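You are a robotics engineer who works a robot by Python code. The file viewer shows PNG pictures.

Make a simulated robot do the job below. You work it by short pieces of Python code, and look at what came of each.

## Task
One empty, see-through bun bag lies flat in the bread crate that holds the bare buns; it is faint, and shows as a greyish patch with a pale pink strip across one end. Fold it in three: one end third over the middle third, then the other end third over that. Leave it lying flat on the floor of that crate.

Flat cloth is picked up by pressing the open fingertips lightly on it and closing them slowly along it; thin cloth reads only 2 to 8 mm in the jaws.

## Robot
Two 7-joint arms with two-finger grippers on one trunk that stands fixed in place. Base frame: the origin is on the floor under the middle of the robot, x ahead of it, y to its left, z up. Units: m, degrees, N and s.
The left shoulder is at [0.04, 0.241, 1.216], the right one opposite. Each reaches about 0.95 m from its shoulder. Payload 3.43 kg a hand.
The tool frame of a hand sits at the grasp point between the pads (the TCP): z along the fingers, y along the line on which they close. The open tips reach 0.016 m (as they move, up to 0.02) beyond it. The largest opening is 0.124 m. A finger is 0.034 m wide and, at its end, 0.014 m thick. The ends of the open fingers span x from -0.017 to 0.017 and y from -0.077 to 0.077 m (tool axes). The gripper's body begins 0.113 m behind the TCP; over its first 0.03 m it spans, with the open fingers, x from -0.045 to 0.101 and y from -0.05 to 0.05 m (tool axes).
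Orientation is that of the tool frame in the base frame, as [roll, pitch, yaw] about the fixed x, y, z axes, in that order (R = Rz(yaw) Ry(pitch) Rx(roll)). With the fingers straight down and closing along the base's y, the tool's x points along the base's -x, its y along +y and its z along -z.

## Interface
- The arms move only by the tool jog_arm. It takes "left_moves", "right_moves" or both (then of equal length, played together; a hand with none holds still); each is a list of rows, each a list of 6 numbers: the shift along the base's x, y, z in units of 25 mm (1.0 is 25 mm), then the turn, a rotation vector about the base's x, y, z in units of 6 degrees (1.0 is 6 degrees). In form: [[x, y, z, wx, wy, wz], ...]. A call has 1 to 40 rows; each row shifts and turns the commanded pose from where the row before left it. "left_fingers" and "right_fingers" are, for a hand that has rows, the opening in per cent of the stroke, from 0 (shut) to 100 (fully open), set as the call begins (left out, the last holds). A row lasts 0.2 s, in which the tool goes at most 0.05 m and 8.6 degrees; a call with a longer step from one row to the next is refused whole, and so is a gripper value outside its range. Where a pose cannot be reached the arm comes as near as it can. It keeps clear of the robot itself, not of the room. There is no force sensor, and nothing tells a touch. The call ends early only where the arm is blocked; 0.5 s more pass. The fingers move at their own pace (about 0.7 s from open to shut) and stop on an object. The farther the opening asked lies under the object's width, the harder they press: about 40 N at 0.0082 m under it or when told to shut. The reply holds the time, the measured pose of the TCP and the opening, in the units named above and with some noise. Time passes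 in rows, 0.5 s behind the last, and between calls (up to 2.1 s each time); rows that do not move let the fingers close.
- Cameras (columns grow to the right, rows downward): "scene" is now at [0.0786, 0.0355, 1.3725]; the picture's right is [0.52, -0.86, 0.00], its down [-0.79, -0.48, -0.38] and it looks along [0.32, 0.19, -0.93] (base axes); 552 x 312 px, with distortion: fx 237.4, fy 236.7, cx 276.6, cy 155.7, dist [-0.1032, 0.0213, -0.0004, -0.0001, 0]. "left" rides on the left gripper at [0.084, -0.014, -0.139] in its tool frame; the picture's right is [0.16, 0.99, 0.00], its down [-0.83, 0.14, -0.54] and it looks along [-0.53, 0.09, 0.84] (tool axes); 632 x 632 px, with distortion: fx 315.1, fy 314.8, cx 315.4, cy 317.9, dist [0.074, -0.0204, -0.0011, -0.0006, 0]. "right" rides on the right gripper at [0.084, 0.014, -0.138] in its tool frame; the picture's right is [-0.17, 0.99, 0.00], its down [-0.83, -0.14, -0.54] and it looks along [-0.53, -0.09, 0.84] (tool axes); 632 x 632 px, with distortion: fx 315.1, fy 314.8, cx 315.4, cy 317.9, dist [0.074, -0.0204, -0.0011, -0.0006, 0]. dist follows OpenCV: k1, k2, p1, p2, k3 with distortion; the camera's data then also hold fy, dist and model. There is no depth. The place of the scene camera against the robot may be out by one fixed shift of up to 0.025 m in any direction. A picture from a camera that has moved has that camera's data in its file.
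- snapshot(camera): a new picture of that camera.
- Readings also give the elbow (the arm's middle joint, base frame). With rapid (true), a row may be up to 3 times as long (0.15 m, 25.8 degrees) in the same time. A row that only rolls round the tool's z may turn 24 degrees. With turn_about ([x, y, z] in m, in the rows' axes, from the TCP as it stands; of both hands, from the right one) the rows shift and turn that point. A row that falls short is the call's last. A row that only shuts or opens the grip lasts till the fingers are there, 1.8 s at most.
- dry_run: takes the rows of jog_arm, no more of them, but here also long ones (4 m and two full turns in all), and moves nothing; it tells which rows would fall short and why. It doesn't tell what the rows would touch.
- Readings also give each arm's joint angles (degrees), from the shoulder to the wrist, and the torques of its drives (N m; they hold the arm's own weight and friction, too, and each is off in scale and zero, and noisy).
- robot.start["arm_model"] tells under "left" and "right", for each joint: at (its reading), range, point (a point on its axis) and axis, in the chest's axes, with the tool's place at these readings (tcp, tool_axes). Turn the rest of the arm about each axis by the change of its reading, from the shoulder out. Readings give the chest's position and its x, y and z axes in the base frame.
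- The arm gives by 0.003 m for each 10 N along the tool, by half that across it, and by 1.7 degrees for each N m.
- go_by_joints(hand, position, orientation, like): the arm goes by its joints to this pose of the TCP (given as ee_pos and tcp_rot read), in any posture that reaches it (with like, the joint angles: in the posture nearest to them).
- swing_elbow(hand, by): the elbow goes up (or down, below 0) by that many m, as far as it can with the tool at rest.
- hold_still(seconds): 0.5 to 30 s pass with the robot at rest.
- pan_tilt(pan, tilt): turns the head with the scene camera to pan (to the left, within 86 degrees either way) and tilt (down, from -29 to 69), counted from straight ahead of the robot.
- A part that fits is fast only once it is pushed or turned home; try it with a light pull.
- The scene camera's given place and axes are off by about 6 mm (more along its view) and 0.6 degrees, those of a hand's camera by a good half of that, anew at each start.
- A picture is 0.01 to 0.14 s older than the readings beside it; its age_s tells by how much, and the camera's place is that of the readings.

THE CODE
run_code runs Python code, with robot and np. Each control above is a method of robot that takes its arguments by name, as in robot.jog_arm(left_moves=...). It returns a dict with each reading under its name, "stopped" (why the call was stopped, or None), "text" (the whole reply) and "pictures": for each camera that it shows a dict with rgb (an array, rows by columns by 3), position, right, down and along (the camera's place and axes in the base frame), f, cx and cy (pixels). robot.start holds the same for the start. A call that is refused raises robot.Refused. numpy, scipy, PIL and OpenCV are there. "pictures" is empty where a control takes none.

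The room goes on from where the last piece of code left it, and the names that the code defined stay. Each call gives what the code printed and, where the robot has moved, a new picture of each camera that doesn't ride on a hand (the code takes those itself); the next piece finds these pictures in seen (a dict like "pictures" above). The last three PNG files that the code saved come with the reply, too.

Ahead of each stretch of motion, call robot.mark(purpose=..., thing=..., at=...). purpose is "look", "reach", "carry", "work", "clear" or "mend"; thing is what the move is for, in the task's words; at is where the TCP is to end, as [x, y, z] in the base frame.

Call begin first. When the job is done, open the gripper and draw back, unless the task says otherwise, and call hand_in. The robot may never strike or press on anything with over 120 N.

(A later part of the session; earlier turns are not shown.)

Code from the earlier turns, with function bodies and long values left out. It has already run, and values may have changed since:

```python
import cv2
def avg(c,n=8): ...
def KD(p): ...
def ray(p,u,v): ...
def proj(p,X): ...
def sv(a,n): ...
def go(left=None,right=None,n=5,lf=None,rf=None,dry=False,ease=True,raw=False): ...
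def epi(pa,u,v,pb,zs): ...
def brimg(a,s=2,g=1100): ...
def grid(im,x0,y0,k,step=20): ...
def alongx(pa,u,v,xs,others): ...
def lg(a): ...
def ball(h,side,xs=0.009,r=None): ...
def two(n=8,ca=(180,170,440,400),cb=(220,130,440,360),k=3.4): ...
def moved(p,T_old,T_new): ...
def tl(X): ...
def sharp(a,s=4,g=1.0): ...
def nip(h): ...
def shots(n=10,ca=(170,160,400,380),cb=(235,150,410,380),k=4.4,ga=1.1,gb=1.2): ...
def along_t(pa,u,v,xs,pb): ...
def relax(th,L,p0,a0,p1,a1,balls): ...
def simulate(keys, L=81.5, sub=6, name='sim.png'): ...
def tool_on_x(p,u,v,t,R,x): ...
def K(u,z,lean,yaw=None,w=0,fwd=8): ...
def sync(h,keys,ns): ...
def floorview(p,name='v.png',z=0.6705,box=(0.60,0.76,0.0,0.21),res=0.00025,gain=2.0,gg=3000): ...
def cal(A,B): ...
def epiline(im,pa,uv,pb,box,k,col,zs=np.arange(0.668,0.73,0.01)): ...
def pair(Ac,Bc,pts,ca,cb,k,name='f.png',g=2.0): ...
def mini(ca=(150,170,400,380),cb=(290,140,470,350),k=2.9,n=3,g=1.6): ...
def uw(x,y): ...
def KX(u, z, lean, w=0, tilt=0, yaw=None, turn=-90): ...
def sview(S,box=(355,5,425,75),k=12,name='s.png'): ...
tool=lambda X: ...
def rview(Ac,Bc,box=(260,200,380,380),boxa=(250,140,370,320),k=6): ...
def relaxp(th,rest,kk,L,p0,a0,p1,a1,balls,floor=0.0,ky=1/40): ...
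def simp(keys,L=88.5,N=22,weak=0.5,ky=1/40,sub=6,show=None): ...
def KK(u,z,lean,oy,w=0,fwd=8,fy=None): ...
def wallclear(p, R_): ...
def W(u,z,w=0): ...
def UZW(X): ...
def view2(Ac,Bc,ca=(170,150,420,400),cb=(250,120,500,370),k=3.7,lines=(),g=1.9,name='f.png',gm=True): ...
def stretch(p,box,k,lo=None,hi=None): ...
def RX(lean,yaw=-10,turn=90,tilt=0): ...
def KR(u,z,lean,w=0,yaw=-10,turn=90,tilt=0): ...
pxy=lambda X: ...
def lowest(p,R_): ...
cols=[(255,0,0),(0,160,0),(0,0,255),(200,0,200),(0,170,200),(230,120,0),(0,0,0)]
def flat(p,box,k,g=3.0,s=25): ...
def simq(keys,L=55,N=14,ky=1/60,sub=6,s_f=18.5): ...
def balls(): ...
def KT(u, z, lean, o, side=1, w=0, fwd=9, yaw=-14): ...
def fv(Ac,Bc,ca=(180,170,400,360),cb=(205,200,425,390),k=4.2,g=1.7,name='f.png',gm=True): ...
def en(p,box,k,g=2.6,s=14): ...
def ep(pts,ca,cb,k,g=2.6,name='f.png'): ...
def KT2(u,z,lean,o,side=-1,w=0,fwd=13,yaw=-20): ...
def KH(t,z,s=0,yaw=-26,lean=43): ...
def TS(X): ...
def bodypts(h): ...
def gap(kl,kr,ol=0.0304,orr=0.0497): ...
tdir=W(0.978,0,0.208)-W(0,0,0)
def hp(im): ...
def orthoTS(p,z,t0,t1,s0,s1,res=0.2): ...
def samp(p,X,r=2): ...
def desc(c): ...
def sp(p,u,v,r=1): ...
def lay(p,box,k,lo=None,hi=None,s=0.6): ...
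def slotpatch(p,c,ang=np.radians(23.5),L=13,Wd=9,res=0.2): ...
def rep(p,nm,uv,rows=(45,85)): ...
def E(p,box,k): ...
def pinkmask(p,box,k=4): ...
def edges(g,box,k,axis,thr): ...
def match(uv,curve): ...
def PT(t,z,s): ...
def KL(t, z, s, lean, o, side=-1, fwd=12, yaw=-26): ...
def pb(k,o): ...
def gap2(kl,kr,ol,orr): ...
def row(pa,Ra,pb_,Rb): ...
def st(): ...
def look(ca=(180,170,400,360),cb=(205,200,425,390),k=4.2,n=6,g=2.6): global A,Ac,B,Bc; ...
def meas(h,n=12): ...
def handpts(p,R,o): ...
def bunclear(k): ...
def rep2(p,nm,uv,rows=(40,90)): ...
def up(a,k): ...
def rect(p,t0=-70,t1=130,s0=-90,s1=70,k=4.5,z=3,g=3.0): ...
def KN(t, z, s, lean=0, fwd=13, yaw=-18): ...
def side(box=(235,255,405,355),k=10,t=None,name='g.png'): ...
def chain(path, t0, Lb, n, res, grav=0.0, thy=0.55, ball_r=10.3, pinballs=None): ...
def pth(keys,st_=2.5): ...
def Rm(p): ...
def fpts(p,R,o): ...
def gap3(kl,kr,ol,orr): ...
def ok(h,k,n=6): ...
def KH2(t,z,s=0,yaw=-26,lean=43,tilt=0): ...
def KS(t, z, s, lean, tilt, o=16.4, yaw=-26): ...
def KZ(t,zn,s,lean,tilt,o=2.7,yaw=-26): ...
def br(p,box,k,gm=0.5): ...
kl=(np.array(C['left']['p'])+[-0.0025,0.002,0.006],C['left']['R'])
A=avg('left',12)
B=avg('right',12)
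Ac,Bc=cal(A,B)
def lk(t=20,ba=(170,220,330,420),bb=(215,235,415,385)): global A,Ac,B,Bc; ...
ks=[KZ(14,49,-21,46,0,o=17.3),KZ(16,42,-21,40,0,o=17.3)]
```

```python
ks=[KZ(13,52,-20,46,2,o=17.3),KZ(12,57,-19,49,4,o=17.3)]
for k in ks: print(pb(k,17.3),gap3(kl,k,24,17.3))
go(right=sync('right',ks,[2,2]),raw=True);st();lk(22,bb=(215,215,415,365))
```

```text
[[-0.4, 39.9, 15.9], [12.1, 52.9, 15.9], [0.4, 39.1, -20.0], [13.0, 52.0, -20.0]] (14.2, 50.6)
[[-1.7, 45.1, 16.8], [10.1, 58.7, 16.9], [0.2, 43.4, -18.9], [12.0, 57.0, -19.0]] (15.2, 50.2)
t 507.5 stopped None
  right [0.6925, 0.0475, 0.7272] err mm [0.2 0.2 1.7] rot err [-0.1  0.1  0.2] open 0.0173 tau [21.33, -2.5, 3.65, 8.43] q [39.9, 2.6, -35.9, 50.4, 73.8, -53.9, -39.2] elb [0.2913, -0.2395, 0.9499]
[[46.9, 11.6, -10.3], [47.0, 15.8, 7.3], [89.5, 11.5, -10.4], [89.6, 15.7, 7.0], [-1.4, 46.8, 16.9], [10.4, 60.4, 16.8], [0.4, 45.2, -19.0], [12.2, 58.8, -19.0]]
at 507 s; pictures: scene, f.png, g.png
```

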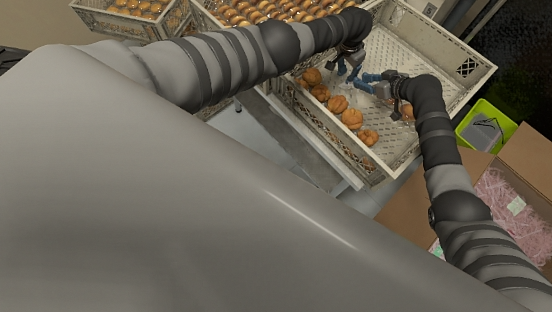

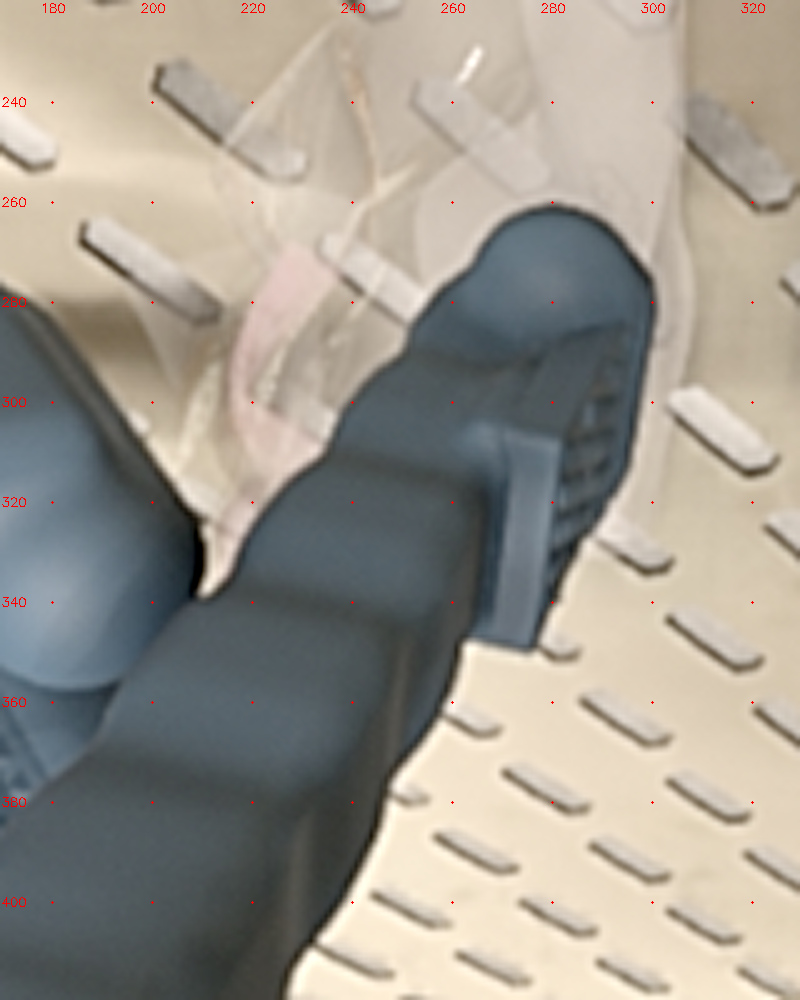

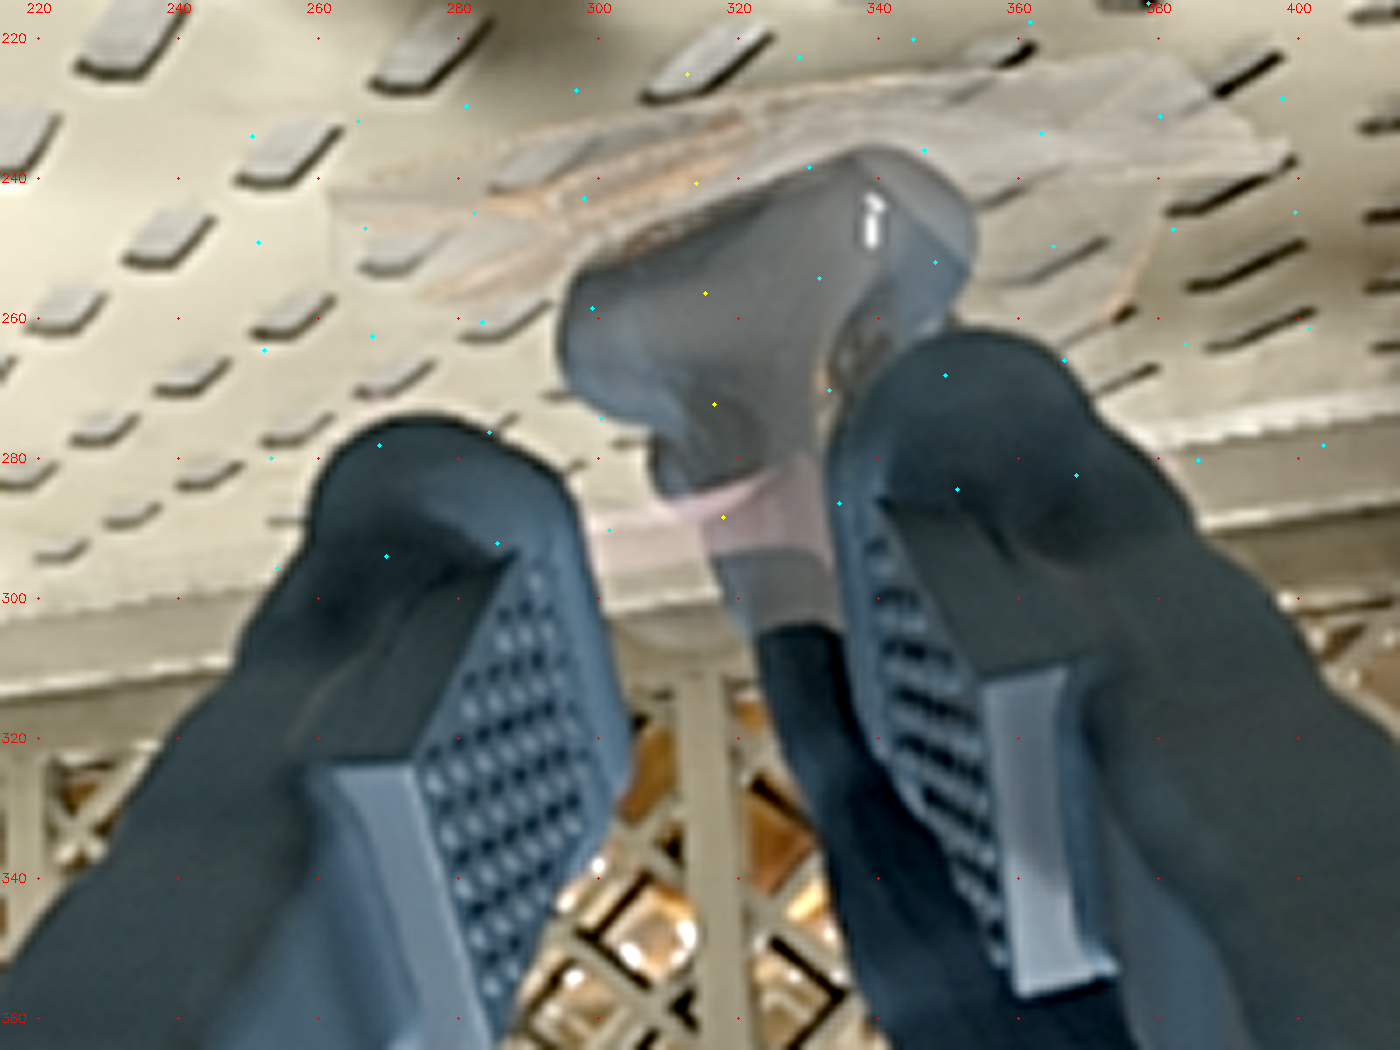

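```python
ks=[KZ(14,51,-19,43,4,o=17.3),KZ(16,43,-19,37,3,o=17.3)]
for k in ks: print(pb(k,17.3),gap3(kl,k,24,17.3))
go(right=sync('right',ks,[3,3]),raw=True);st();lk(22,bb=(215,235,415,385))
```

```text
[[-0.8, 40.6, 16.8], [12.3, 52.9, 16.8], [0.9, 38.8, -19.0], [13.9, 51.0, -19.0]] (13.4, 47.5)
[[0.5, 33.7, 16.9], [14.8, 44.5, 16.9], [1.6, 32.2, -18.9], [16.0, 43.0, -19.0]] (11.5, 38.7)
t 509.4 stopped None
  right [0.6939, 0.0524, 0.7154] err mm [-0.5  1.2  1.4] rot err [ 0.1 -0.2 -0.1] open 0.0173 tau [22.54, -3.25, 3.13, 7.82] q [46.2, -1.3, -40.2, 42.9, 67.4, -61.2, -28.6] elb [0.3208, -0.2124, 0.98]
[[46.8, 11.6, -10.2], [46.9, 15.8, 7.3], [89.4, 11.5, -10.4], [89.5, 15.7, 7.1], [1.3, 35.1, 15.9], [15.6, 46.0, 15.9], [2.5, 33.5, -20.0], [16.8, 44.4, -19.9]]
at 509 s; pictures: scene, f.png, g.png
```

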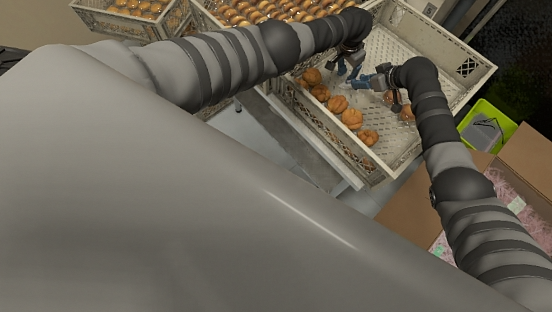

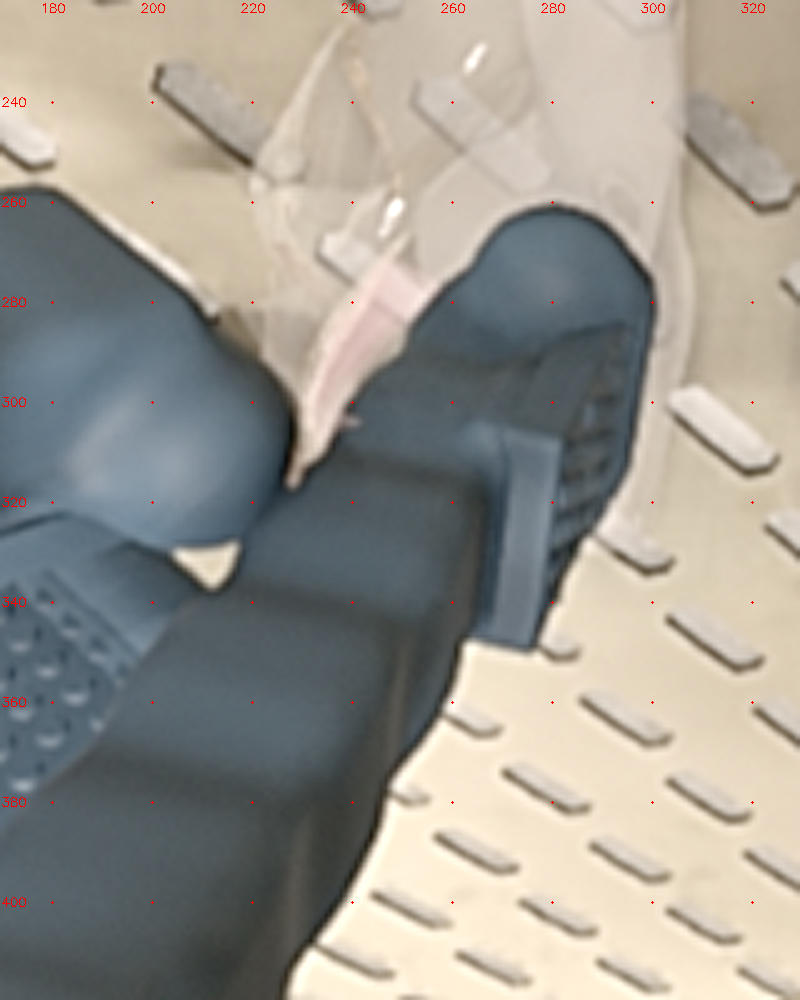

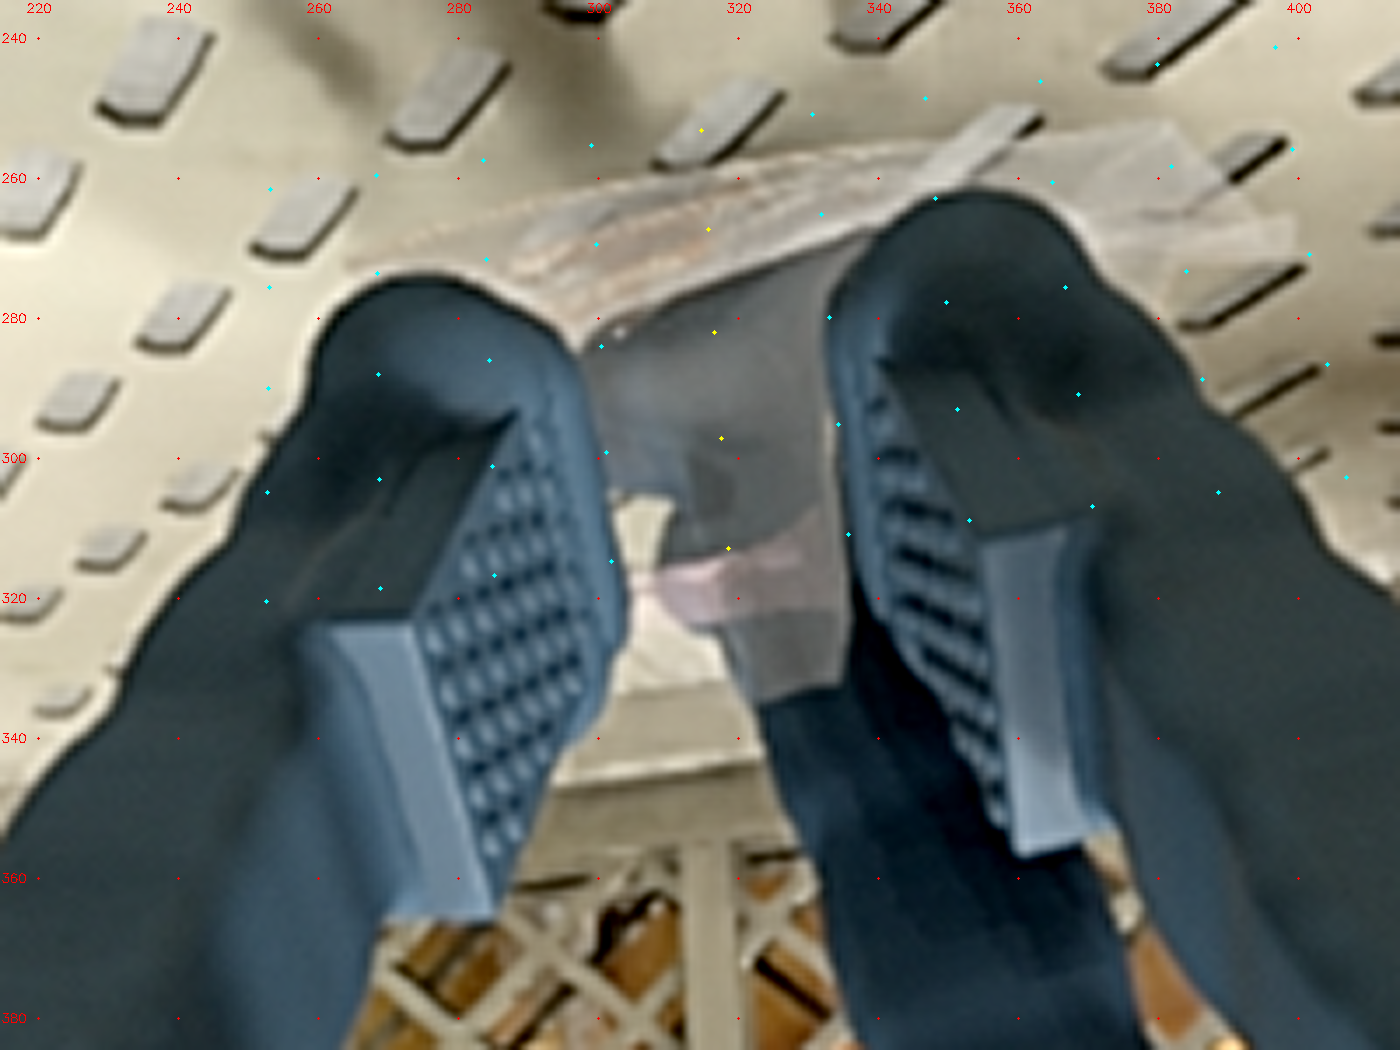

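```python
ks=[KZ(8,39,-21,37,1,o=17.3),KZ(-8,31,-22,36,0,o=17.3)]
robot.mark(purpose="mend",thing="bun bag, pink end third",at=ks[-1][0].round(3).tolist())
go(right=sync('right',ks,[2,3]),raw=True);st();lk(10,ba=(140,190,330,390),bb=(215,235,415,385))
```

```text
t 510.8 stopped None
  right [0.6809, 0.0308, 0.7016] err mm [-1.  -0.5  0.1] rot err [ 0.1 -0.2  0.1] open 0.0173 tau [22.37, -2.69, 3.86, 8.09] q [45.4, 0.4, -38.9, 42.6, 71.5, -64.8, -31.7] elb [0.3143, -0.2263, 0.9754]
[[46.8, 11.6, -10.2], [46.9, 15.8, 7.3], [89.4, 11.5, -10.4], [89.5, 15.7, 7.1], [-23.4, 20.5, 13.2], [-8.9, 31.2, 13.1], [-23.4, 20.5, -22.7], [-8.9, 31.1, -22.7]]
at 511 s; pictures: scene, f.png, g.png
```

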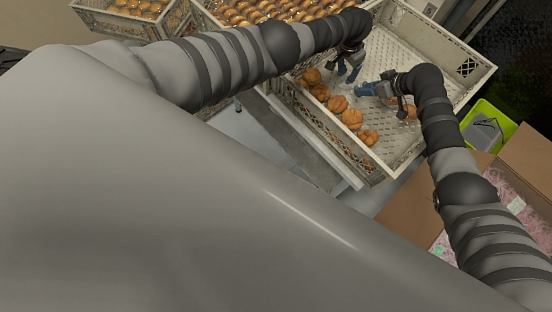

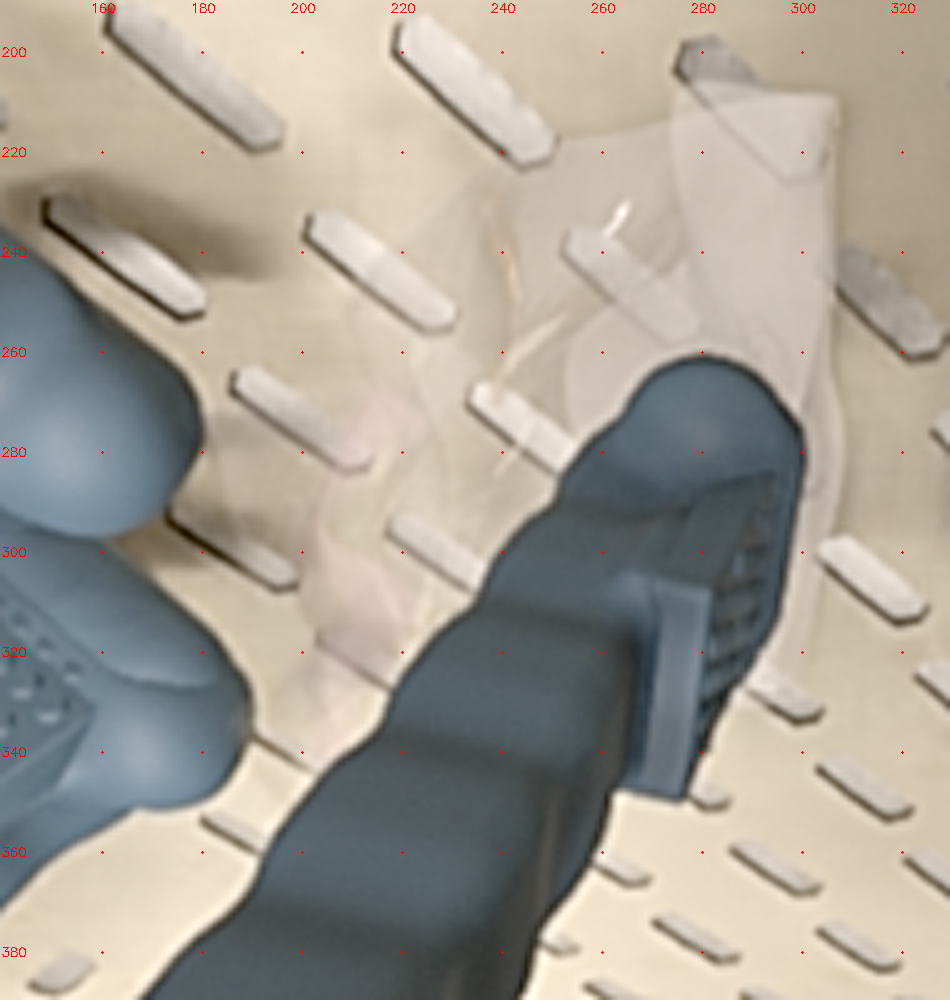

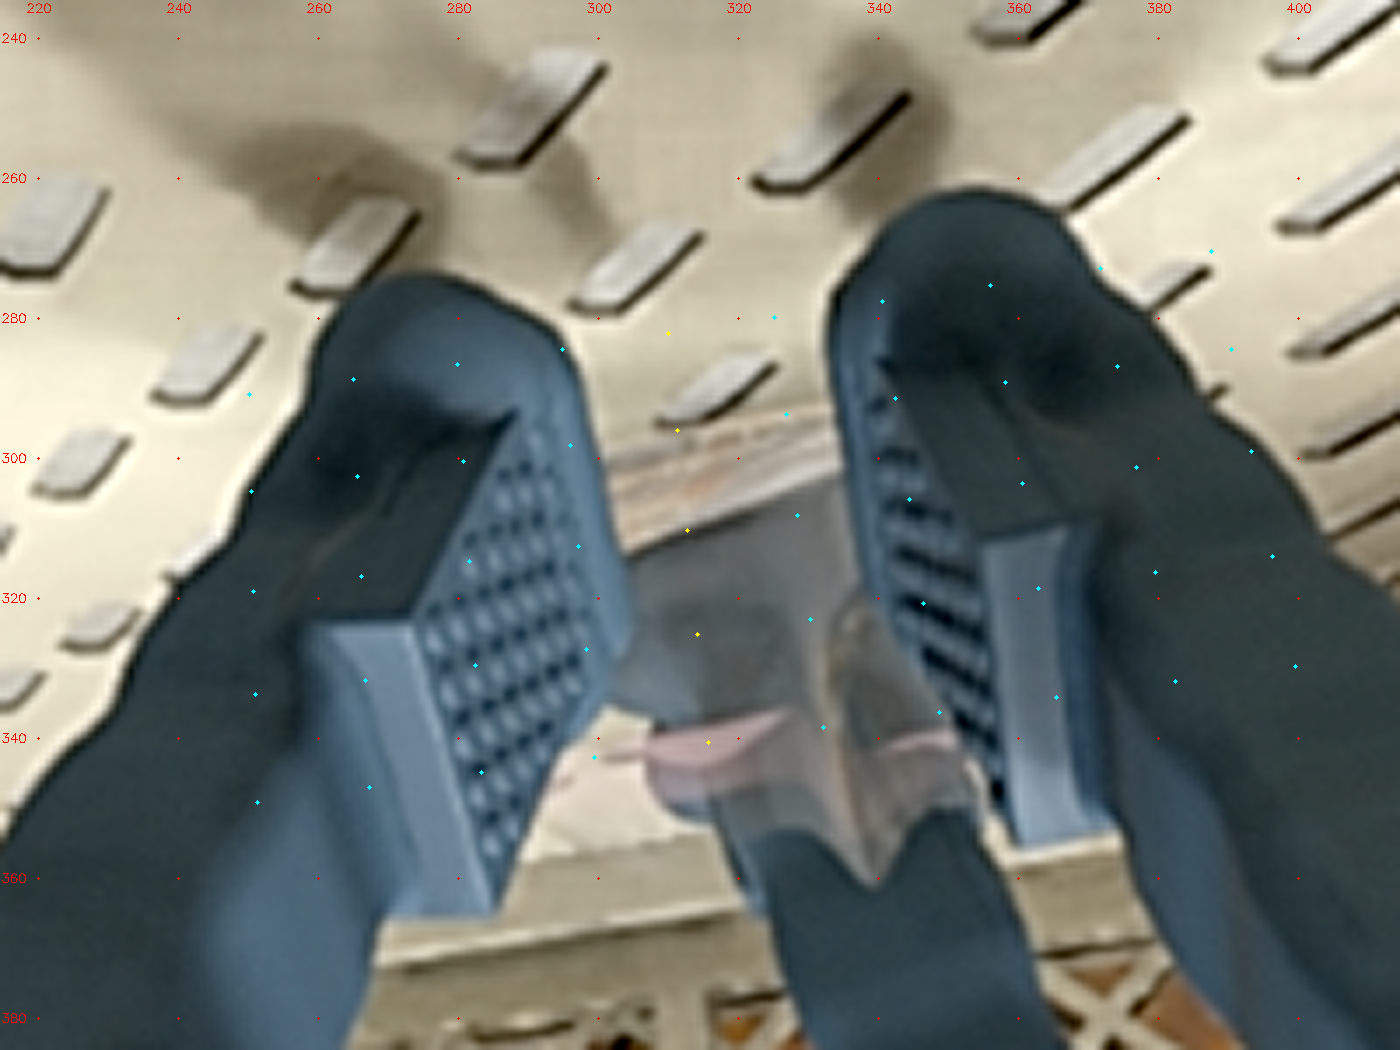

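```python
A=avg('left',14);B=avg('right',14);Ac,Bc=cal(A,B)
box=(130,230,270,370);k_=7;im=en(Ac,box,k_,4.5)
for xs in (0.009,-0.009):
    for sd in (-1,1):
        X=ball('right',sd,xs);u,v=proj(Ac,X);d=np.dot(X-Ac['position'],Ac['along'])
        cv2.circle(im,(int((u-box[0]+.5)*k_),int((v-box[1]+.5)*k_)),int(315*0.008/d*k_),(0,255,0),1)
pts=[(339,361),(348,350),(330,353),(312,353),(296,356),(339,341)]
for uv,col in zip(pts,cols):
    d=ray(Bc,*uv);o=np.array(Bc['position'])
    for t in range(0,26,5):
        lam=np.dot(PT(t,0,0)-o,tdir)/np.dot(d,tdir);X=o+lam*d;u,v=proj(Ac,X)
        cv2.circle(im,(int((u-box[0]+.5)*k_),int((v-box[1]+.5)*k_)),3 if t%10==0 else 1,col,-1)
    print(uv,[TS(o+np.dot(PT(t,0,0)-o,tdir)/np.dot(d,tdir)*d).tolist() for t in (5,15)])
sv(im,'f.png');sv(br(Ac,box,k_,0.8),'g.png')
```

```text
(339, 361) [[5.0, 55.3, -12.5], [15.0, 52.9, -12.2]]
(348, 350) [[5.0, 49.6, -18.4], [15.0, 46.9, -18.4]]
(330, 353) [[5.0, 50.0, -8.0], [15.0, 47.3, -7.4]]
(312, 353) [[5.0, 48.6, 2.4], [15.0, 45.9, 3.7]]
(296, 356) [[5.0, 49.2, 11.9], [15.0, 46.5, 13.7]]
(339, 341) [[5.0, 43.6, -13.9], [15.0, 40.5, -13.7]]
at 512 s; pictures: f.png, g.png
```

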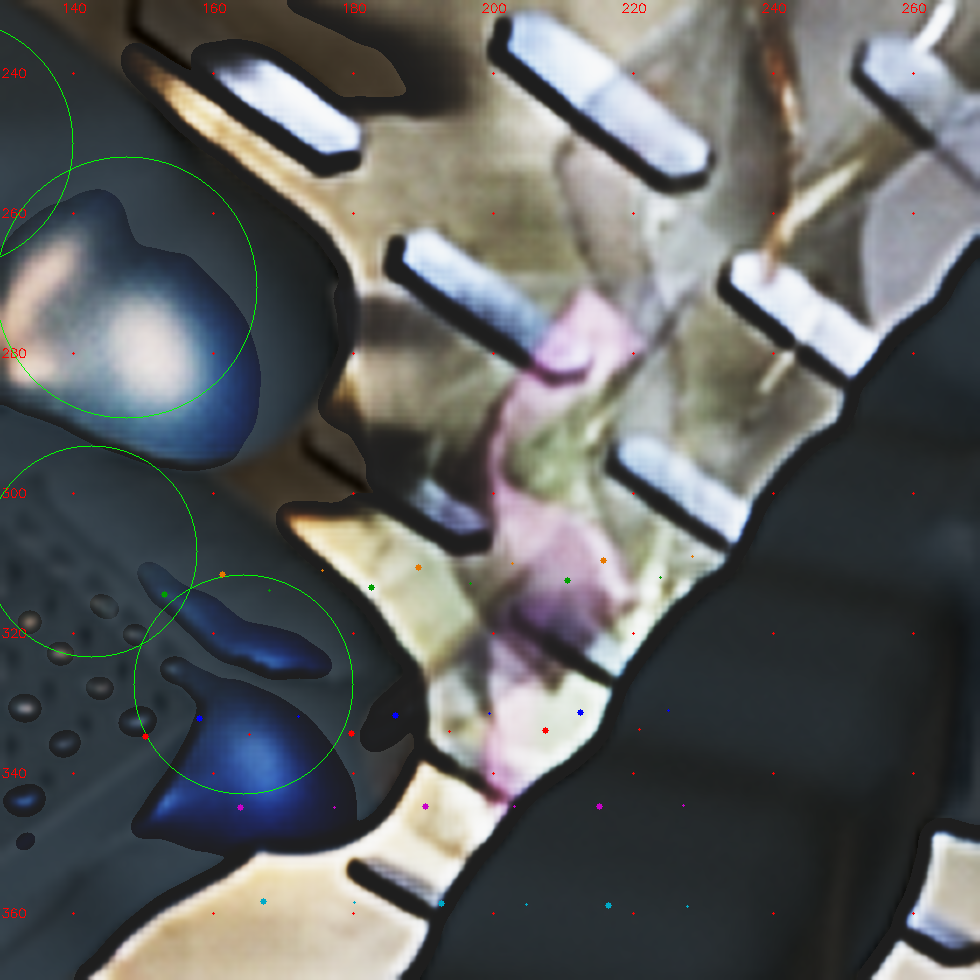

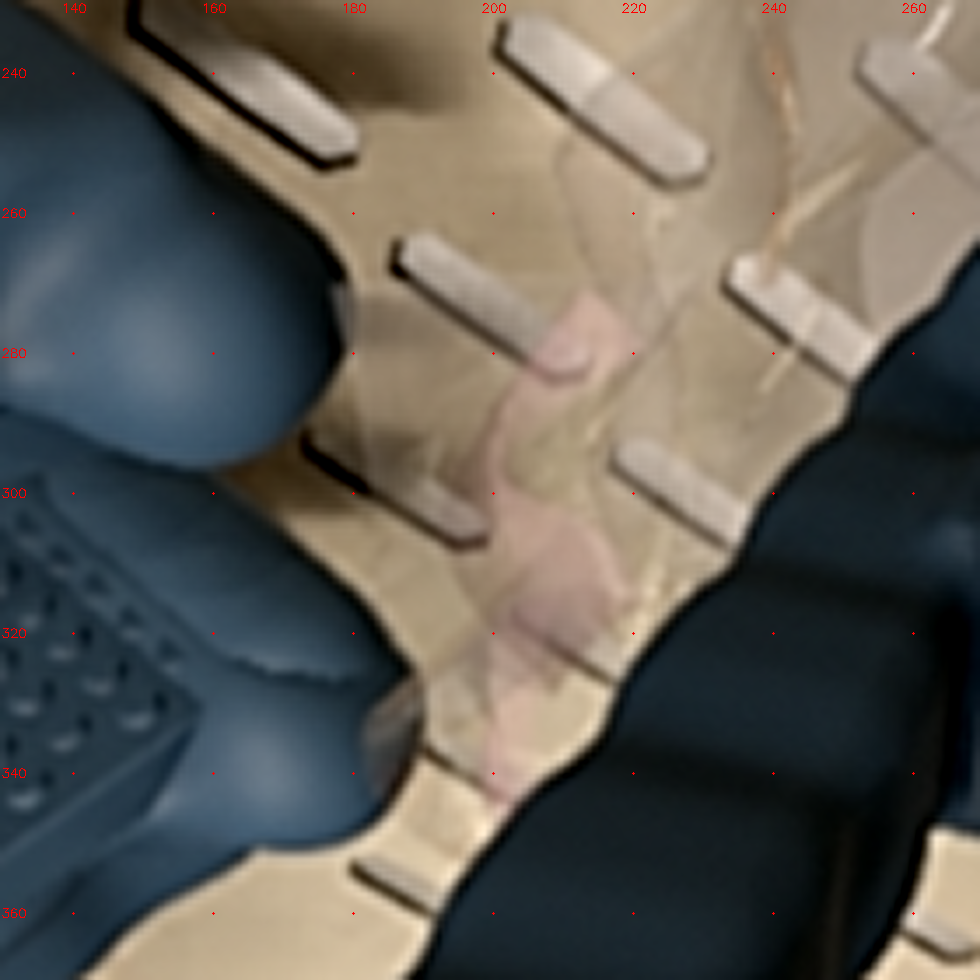

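```python
for lean in (20,23,26,29):
  print(lean,[(t,z,gap3(kl,KZ(t,z,-15,lean,0,o=8.4),24,8.4),ok('right',KZ(t,z,-15,lean,0,o=8.4))) for t,z in [(8,68),(13,66),(13,55),(15,45),(18,35),(22,25)]])
```

```text
20 [(8, 68, (19.4, 16.2), True), (13, 66, (14.3, 11.1), True), (13, 55, (14.4, 11.1), True), (15, 45, (12.3, 5.1), False), (18, 35, (9.5, 1.4), False), (22, 25, (5.2, 2.4), False)]
23 [(8, 68, (19.4, 22.8), True), (13, 66, (14.3, 17.7), True), (13, 55, (14.4, 16.3), True), (15, 45, (12.2, 10.5), True), (18, 35, (9.4, 6.7), False), (22, 25, (5.2, 3.1), False)]
26 [(8, 68, (19.3, 26.9), True), (13, 66, (14.3, 23.5), True), (13, 55, (14.4, 21.1), True), (15, 45, (12.2, 16.8), True), (18, 35, (9.4, 13.3), True), (22, 25, (5.3, 9.5), False)]
29 [(8, 68, (19.3, 29.9), True), (13, 66, (14.4, 26.4), True), (13, 55, (14.3, 26.6), True), (15, 45, (12.3, 23.1), True), (18, 35, (9.4, 19.9), True), (22, 25, (5.3, 16.1), True)]
at 512 s; pictures: scene
```

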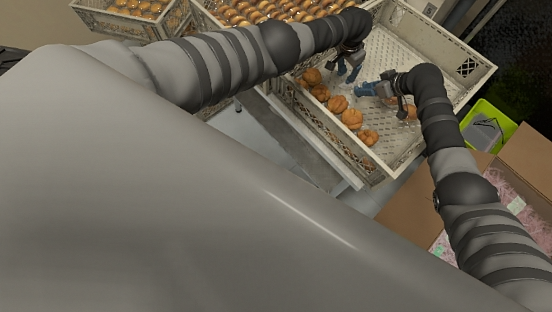

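```python
ks=[KZ(-10,52,-19,30,2,o=12),KZ(-3,68,-16,24,3,o=8.4),KZ(10,68,-15,22,3,o=8.4),KZ(13,60,-15,22,3,o=8.4),KZ(13,52,-15,22,3,o=8.4)]
for k in ks: print(pb(k,8.4),gap3(kl,k,24,8.4))
p_=sync('right',ks,[3,2,2,2,2])
if 'every row' in go(right=p_,raw=True,dry=True):
    robot.mark(purpose="work",thing="bun bag, pink end third",at=ks[-1][0].round(3).tolist())
    go(right=p_,raw=True,rf=6.8);st();lk(18,ba=(150,200,330,400),bb=(215,215,415,365))
```

```text
[[-26.1, 43.9, 9.8], [-10.5, 52.9, 9.8], [-25.6, 43.1, -17.1], [-10.0, 52.1, -17.2]] (37.3, 50.9)
[[-20.0, 62.0, 11.0], [-3.6, 69.3, 11.0], [-19.5, 60.7, -16.0], [-3.0, 68.0, -16.0]] (30.2, 34.8)
[[-7.2, 62.6, 12.0], [9.5, 69.3, 12.0], [-6.7, 61.3, -15.0], [10.0, 68.0, -15.0]] (17.4, 17.6)
[[-4.2, 54.6, 11.9], [12.5, 61.3, 12.0], [-3.7, 53.3, -15.0], [13.0, 60.0, -15.0]] (14.3, 15.3)
[[-4.2, 46.6, 11.9], [12.5, 53.3, 12.0], [-3.7, 45.3, -15.0], [13.0, 52.0, -15.0]] (14.4, 13.5)
every row is in reach
t 514.4 stopped None
  right [0.6927, 0.0498, 0.7276] err mm [-0.6  0.   1.5] rot err [ 0.2 -0.1  0.3] open 0.0079 tau [23.78, -3.69, 2.65, 7.26] q [55.3, -7.7, -44.5, 31.6, 63.6, -73.1, -18.0] elb [0.3475, -0.1729, 1.0273]
[[46.8, 11.6, -10.1], [47.0, 15.8, 7.4], [89.5, 11.5, -10.3], [89.6, 15.7, 7.2], [-4.4, 48.0, 11.3], [12.3, 54.8, 11.2], [-4.0, 46.7, -15.2], [12.7, 53.5, -15.3]]
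at 515 s; pictures: scene, f.png, g.png
```

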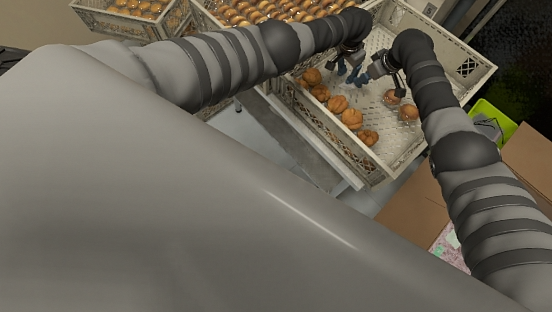

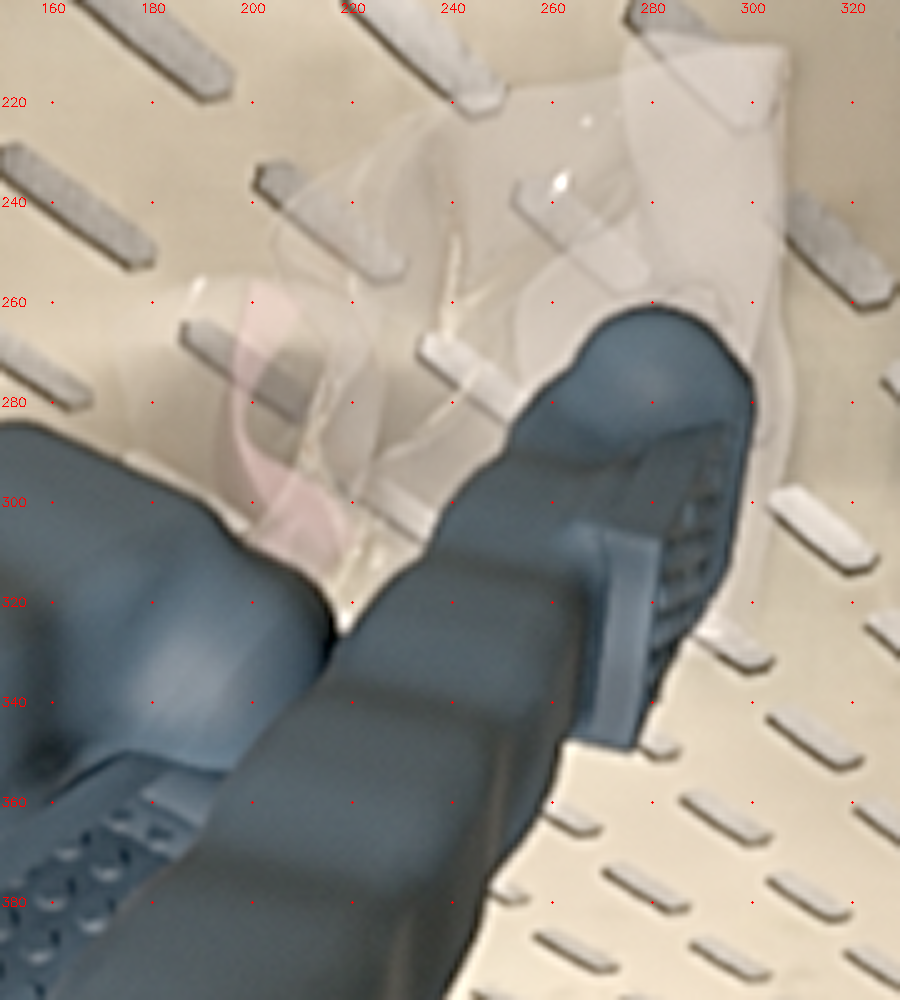

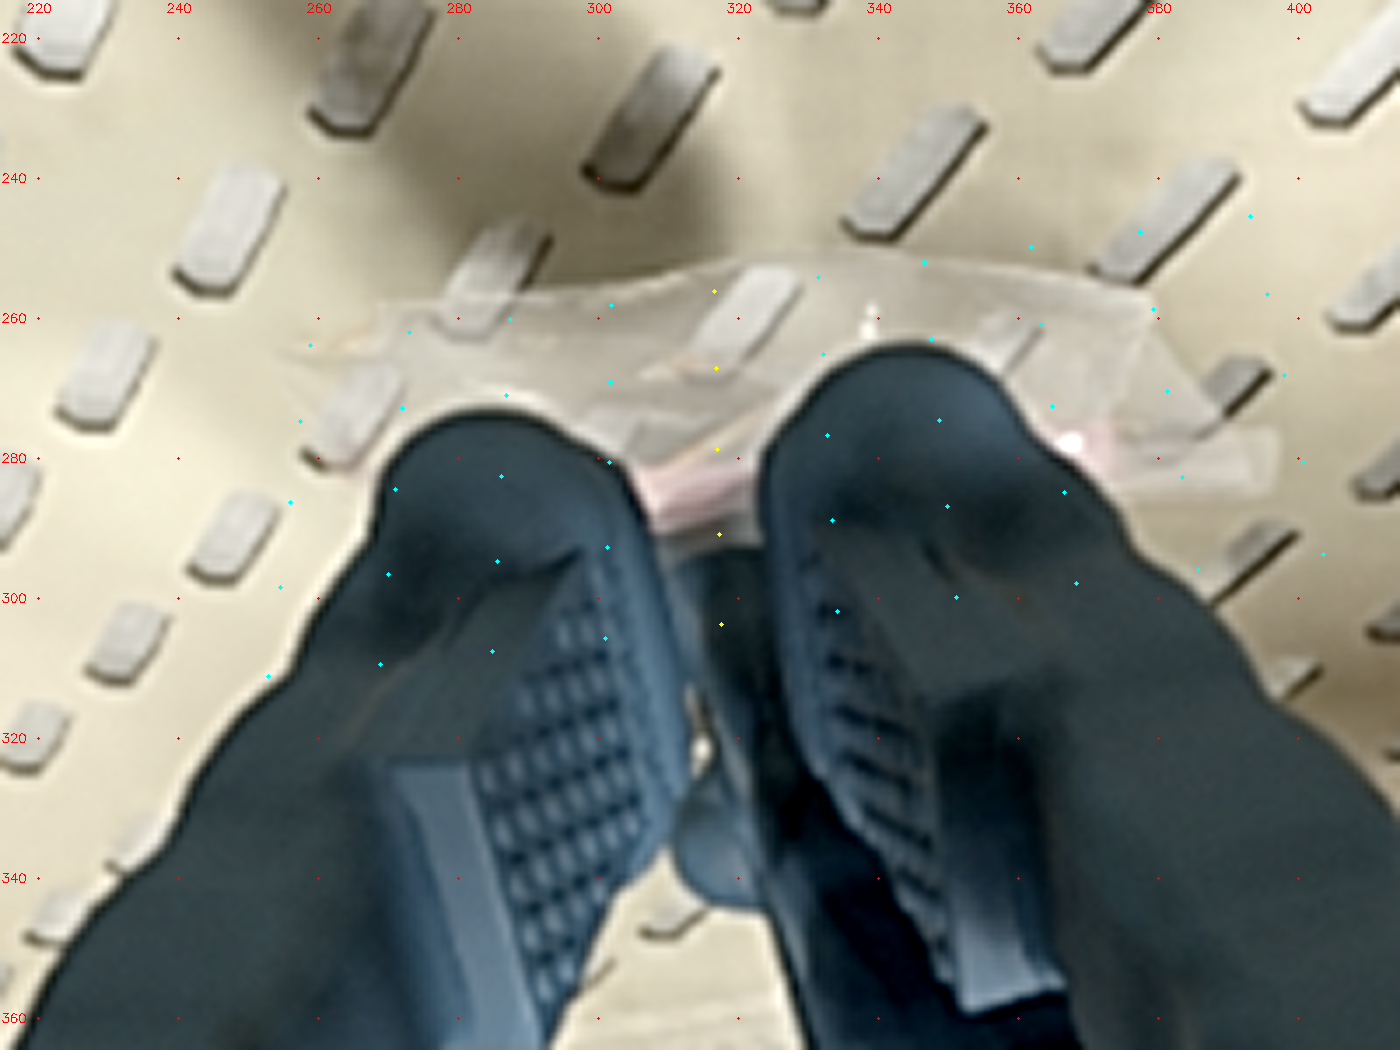

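```python
ks=[KZ(17,51,-15,24,4,o=8.4),KZ(21,47.5,-15,27,4,o=8.4)]
for k in ks: print(pb(k,8.4),gap3(kl,k,24,8.4))
p_=sync('right',ks,[2,2])
if 'every row' in go(right=p_,raw=True,dry=True):
    go(right=p_,raw=True);st();lk(15,ba=(150,200,330,400),bb=(215,215,415,365))
```

```text
[[-0.2, 45.4, 11.9], [16.2, 52.7, 12.0], [0.6, 43.7, -15.0], [17.0, 51.0, -15.0]] (10.5, 13.8)
[[4.1, 41.0, 11.9], [20.1, 49.2, 12.0], [5.0, 39.3, -15.0], [21.0, 47.5, -15.0]] (6.3, 14.3)
every row is in reach
t 515.9 stopped None
  right [0.6955, 0.0565, 0.722] err mm [-0.9 -0.1  1.2] rot err [-0.  -0.1  0.2] open 0.0079 tau [24.31, -4.69, 3.57, 6.91] q [52.5, -6.1, -43.9, 35.1, 63.0, -67.8, -20.3] elb [0.3406, -0.1824, 1.0133]
[[46.9, 11.6, -10.2], [47.1, 15.8, 7.4], [89.6, 11.5, -10.4], [89.6, 15.7, 7.1], [3.7, 42.3, 11.0], [19.7, 50.4, 10.9], [4.5, 40.6, -15.5], [20.5, 48.7, -15.5]]
at 516 s; pictures: scene, f.png, g.png
```

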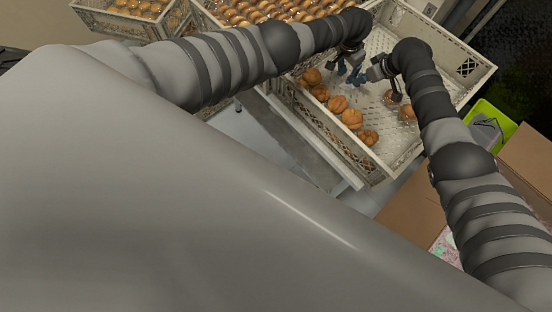

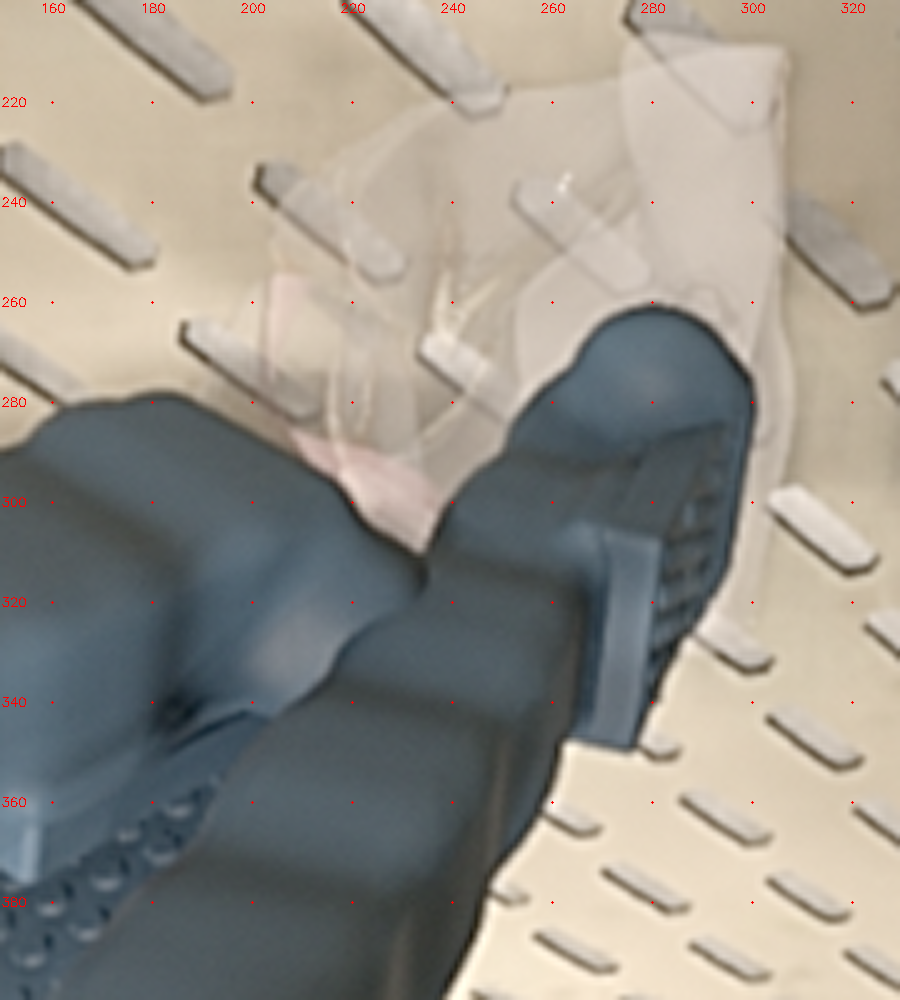

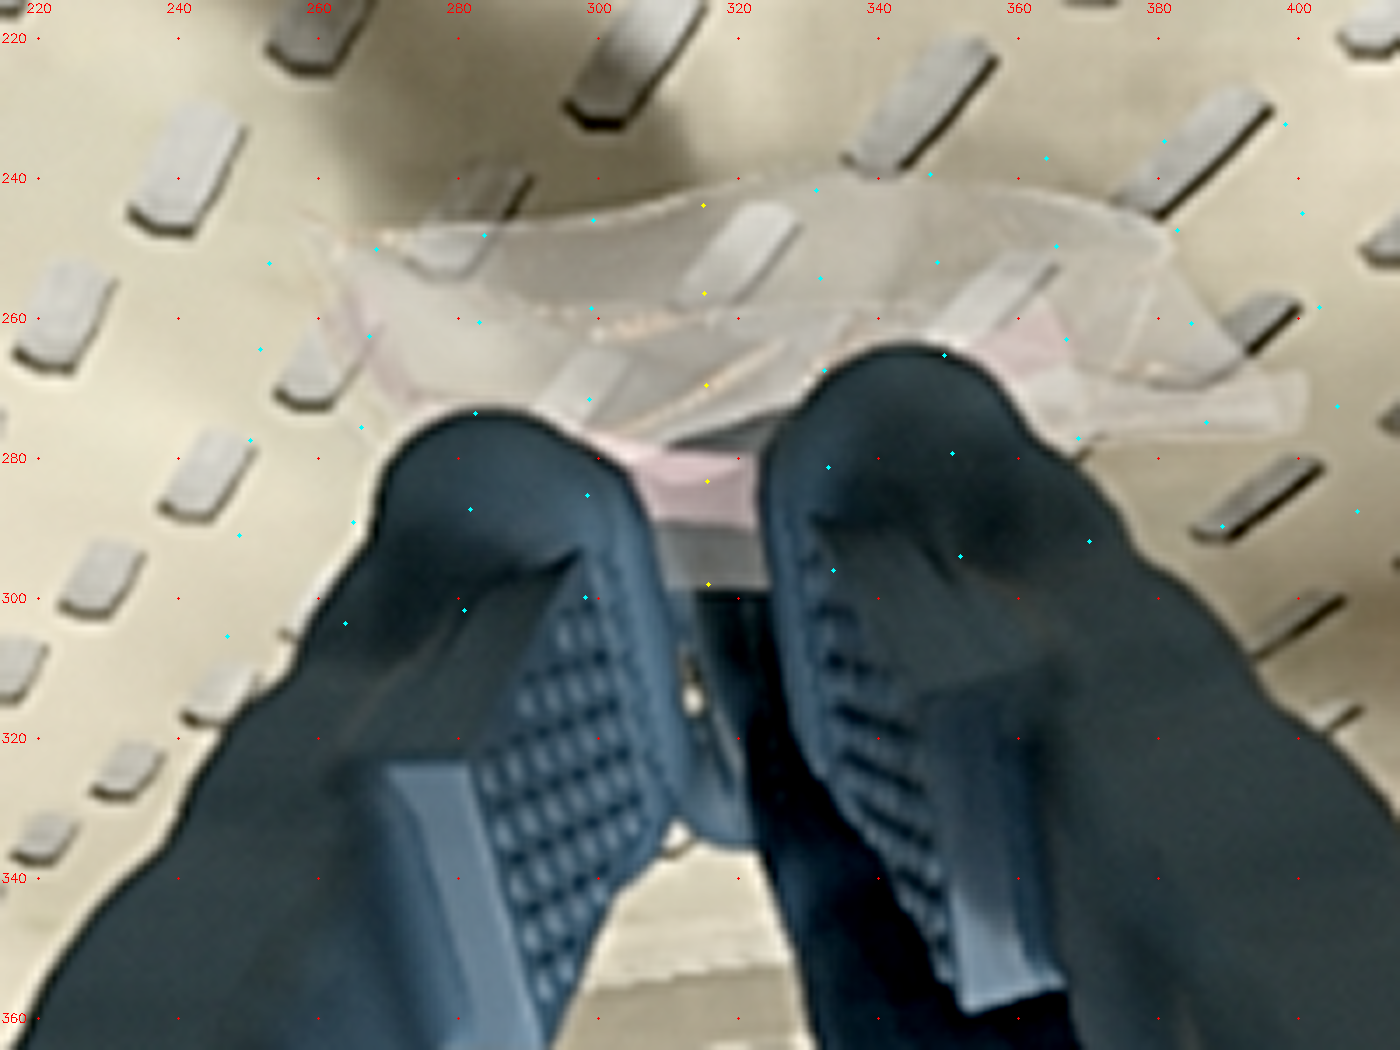

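```python
k0=KL(47,18,0,0,24,fwd=14)
ks=[KL(60,21,0,2,10,fwd=14),KL(67,15,0,3,6,fwd=14),KL(67,6,0,3,6,fwd=14)]
kr=KZ(20.5,48.7,-15.5,27,4,o=8)
for k in ks: print(pb(k,6),gap3(k,kr,6,8),wallclear(*k))
for a in [(28,44,30),(35,37,33),(40,28,36),(42,21,38),(38,19,34)]:
    k=KZ(a[0],a[1],-15,a[2],3,o=8.4);print(a,gap3(ks[-1],k,6,8.4),ok('right',k))
if 'every row' in go(left=sync('left',[k0]+ks,[2,2,2,2]),raw=True,dry=True):
    robot.mark(purpose="work",thing="bun bag (stop behind the first fold)",at=ks[-1][0].round(3).tolist())
    go(left=sync('left',[k0],[2]),raw=True)
    go(left=sync('left',ks,[2,2,2]),raw=True,lf=5);st();lk(15,ba=(130,190,330,390),bb=(215,215,415,365))
```

```text
[[62.0, 21.1, -8.7], [61.9, 25.4, 8.7], [86.7, 21.9, -8.7], [86.5, 26.3, 8.7]] (21.1, 14.1) (16, 271)
[[67.1, 15.0, -8.8], [66.9, 19.3, 8.8], [91.7, 16.3, -8.8], [91.4, 20.6, 8.8]] (25.3, 17.6) (13, 274)
[[67.1, 6.0, -8.8], [66.9, 10.3, 8.8], [91.7, 7.3, -8.8], [91.4, 11.6, 8.8]] (24.8, 20.7) (13, 273)
(28, 44, 30) (17.7, 17.4) True
(35, 37, 33) (11.0, 15.6) True
(40, 28, 36) (6.5, 15.6) True
(42, 21, 38) (5.3, 19.2) True
(38, 19, 34) (9.3, 14.8) True
every row is in reach
t 517.5 stopped None
  left [0.7197, 0.1121, 0.6987] err mm [-2.9  1.8  1.3] rot err [0.2 0.6 0.4] open 0.024 tau [28.07, -0.59, 4.19, 7.35] q [57.0, 0.0, -43.7, 26.3, 59.4, -75.3, 13.1] elb [0.3609, 0.2206, 1.0387]
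t 519.2 stopped None
  left [0.7237, 0.1211, 0.6895] err mm [-3.5  1.3  3.5] rot err [0.2 0.4 0.3] open 0.0063 tau [28.14, -0.73, 3.72, 6.72] q [58.7, -1.4, -48.9, 20.6, 59.8, -70.1, 11.2] elb [0.3614, 0.2078, 1.0444]
[[66.6, 9.5, -12.4], [66.4, 13.7, 5.0], [91.4, 10.8, -12.6], [91.3, 15.0, 4.9], [3.5, 42.2, 11.3], [19.6, 50.4, 11.2], [4.2, 40.6, -15.1], [20.3, 48.8, -15.2]]
at 519 s; pictures: scene, f.png, g.png
```

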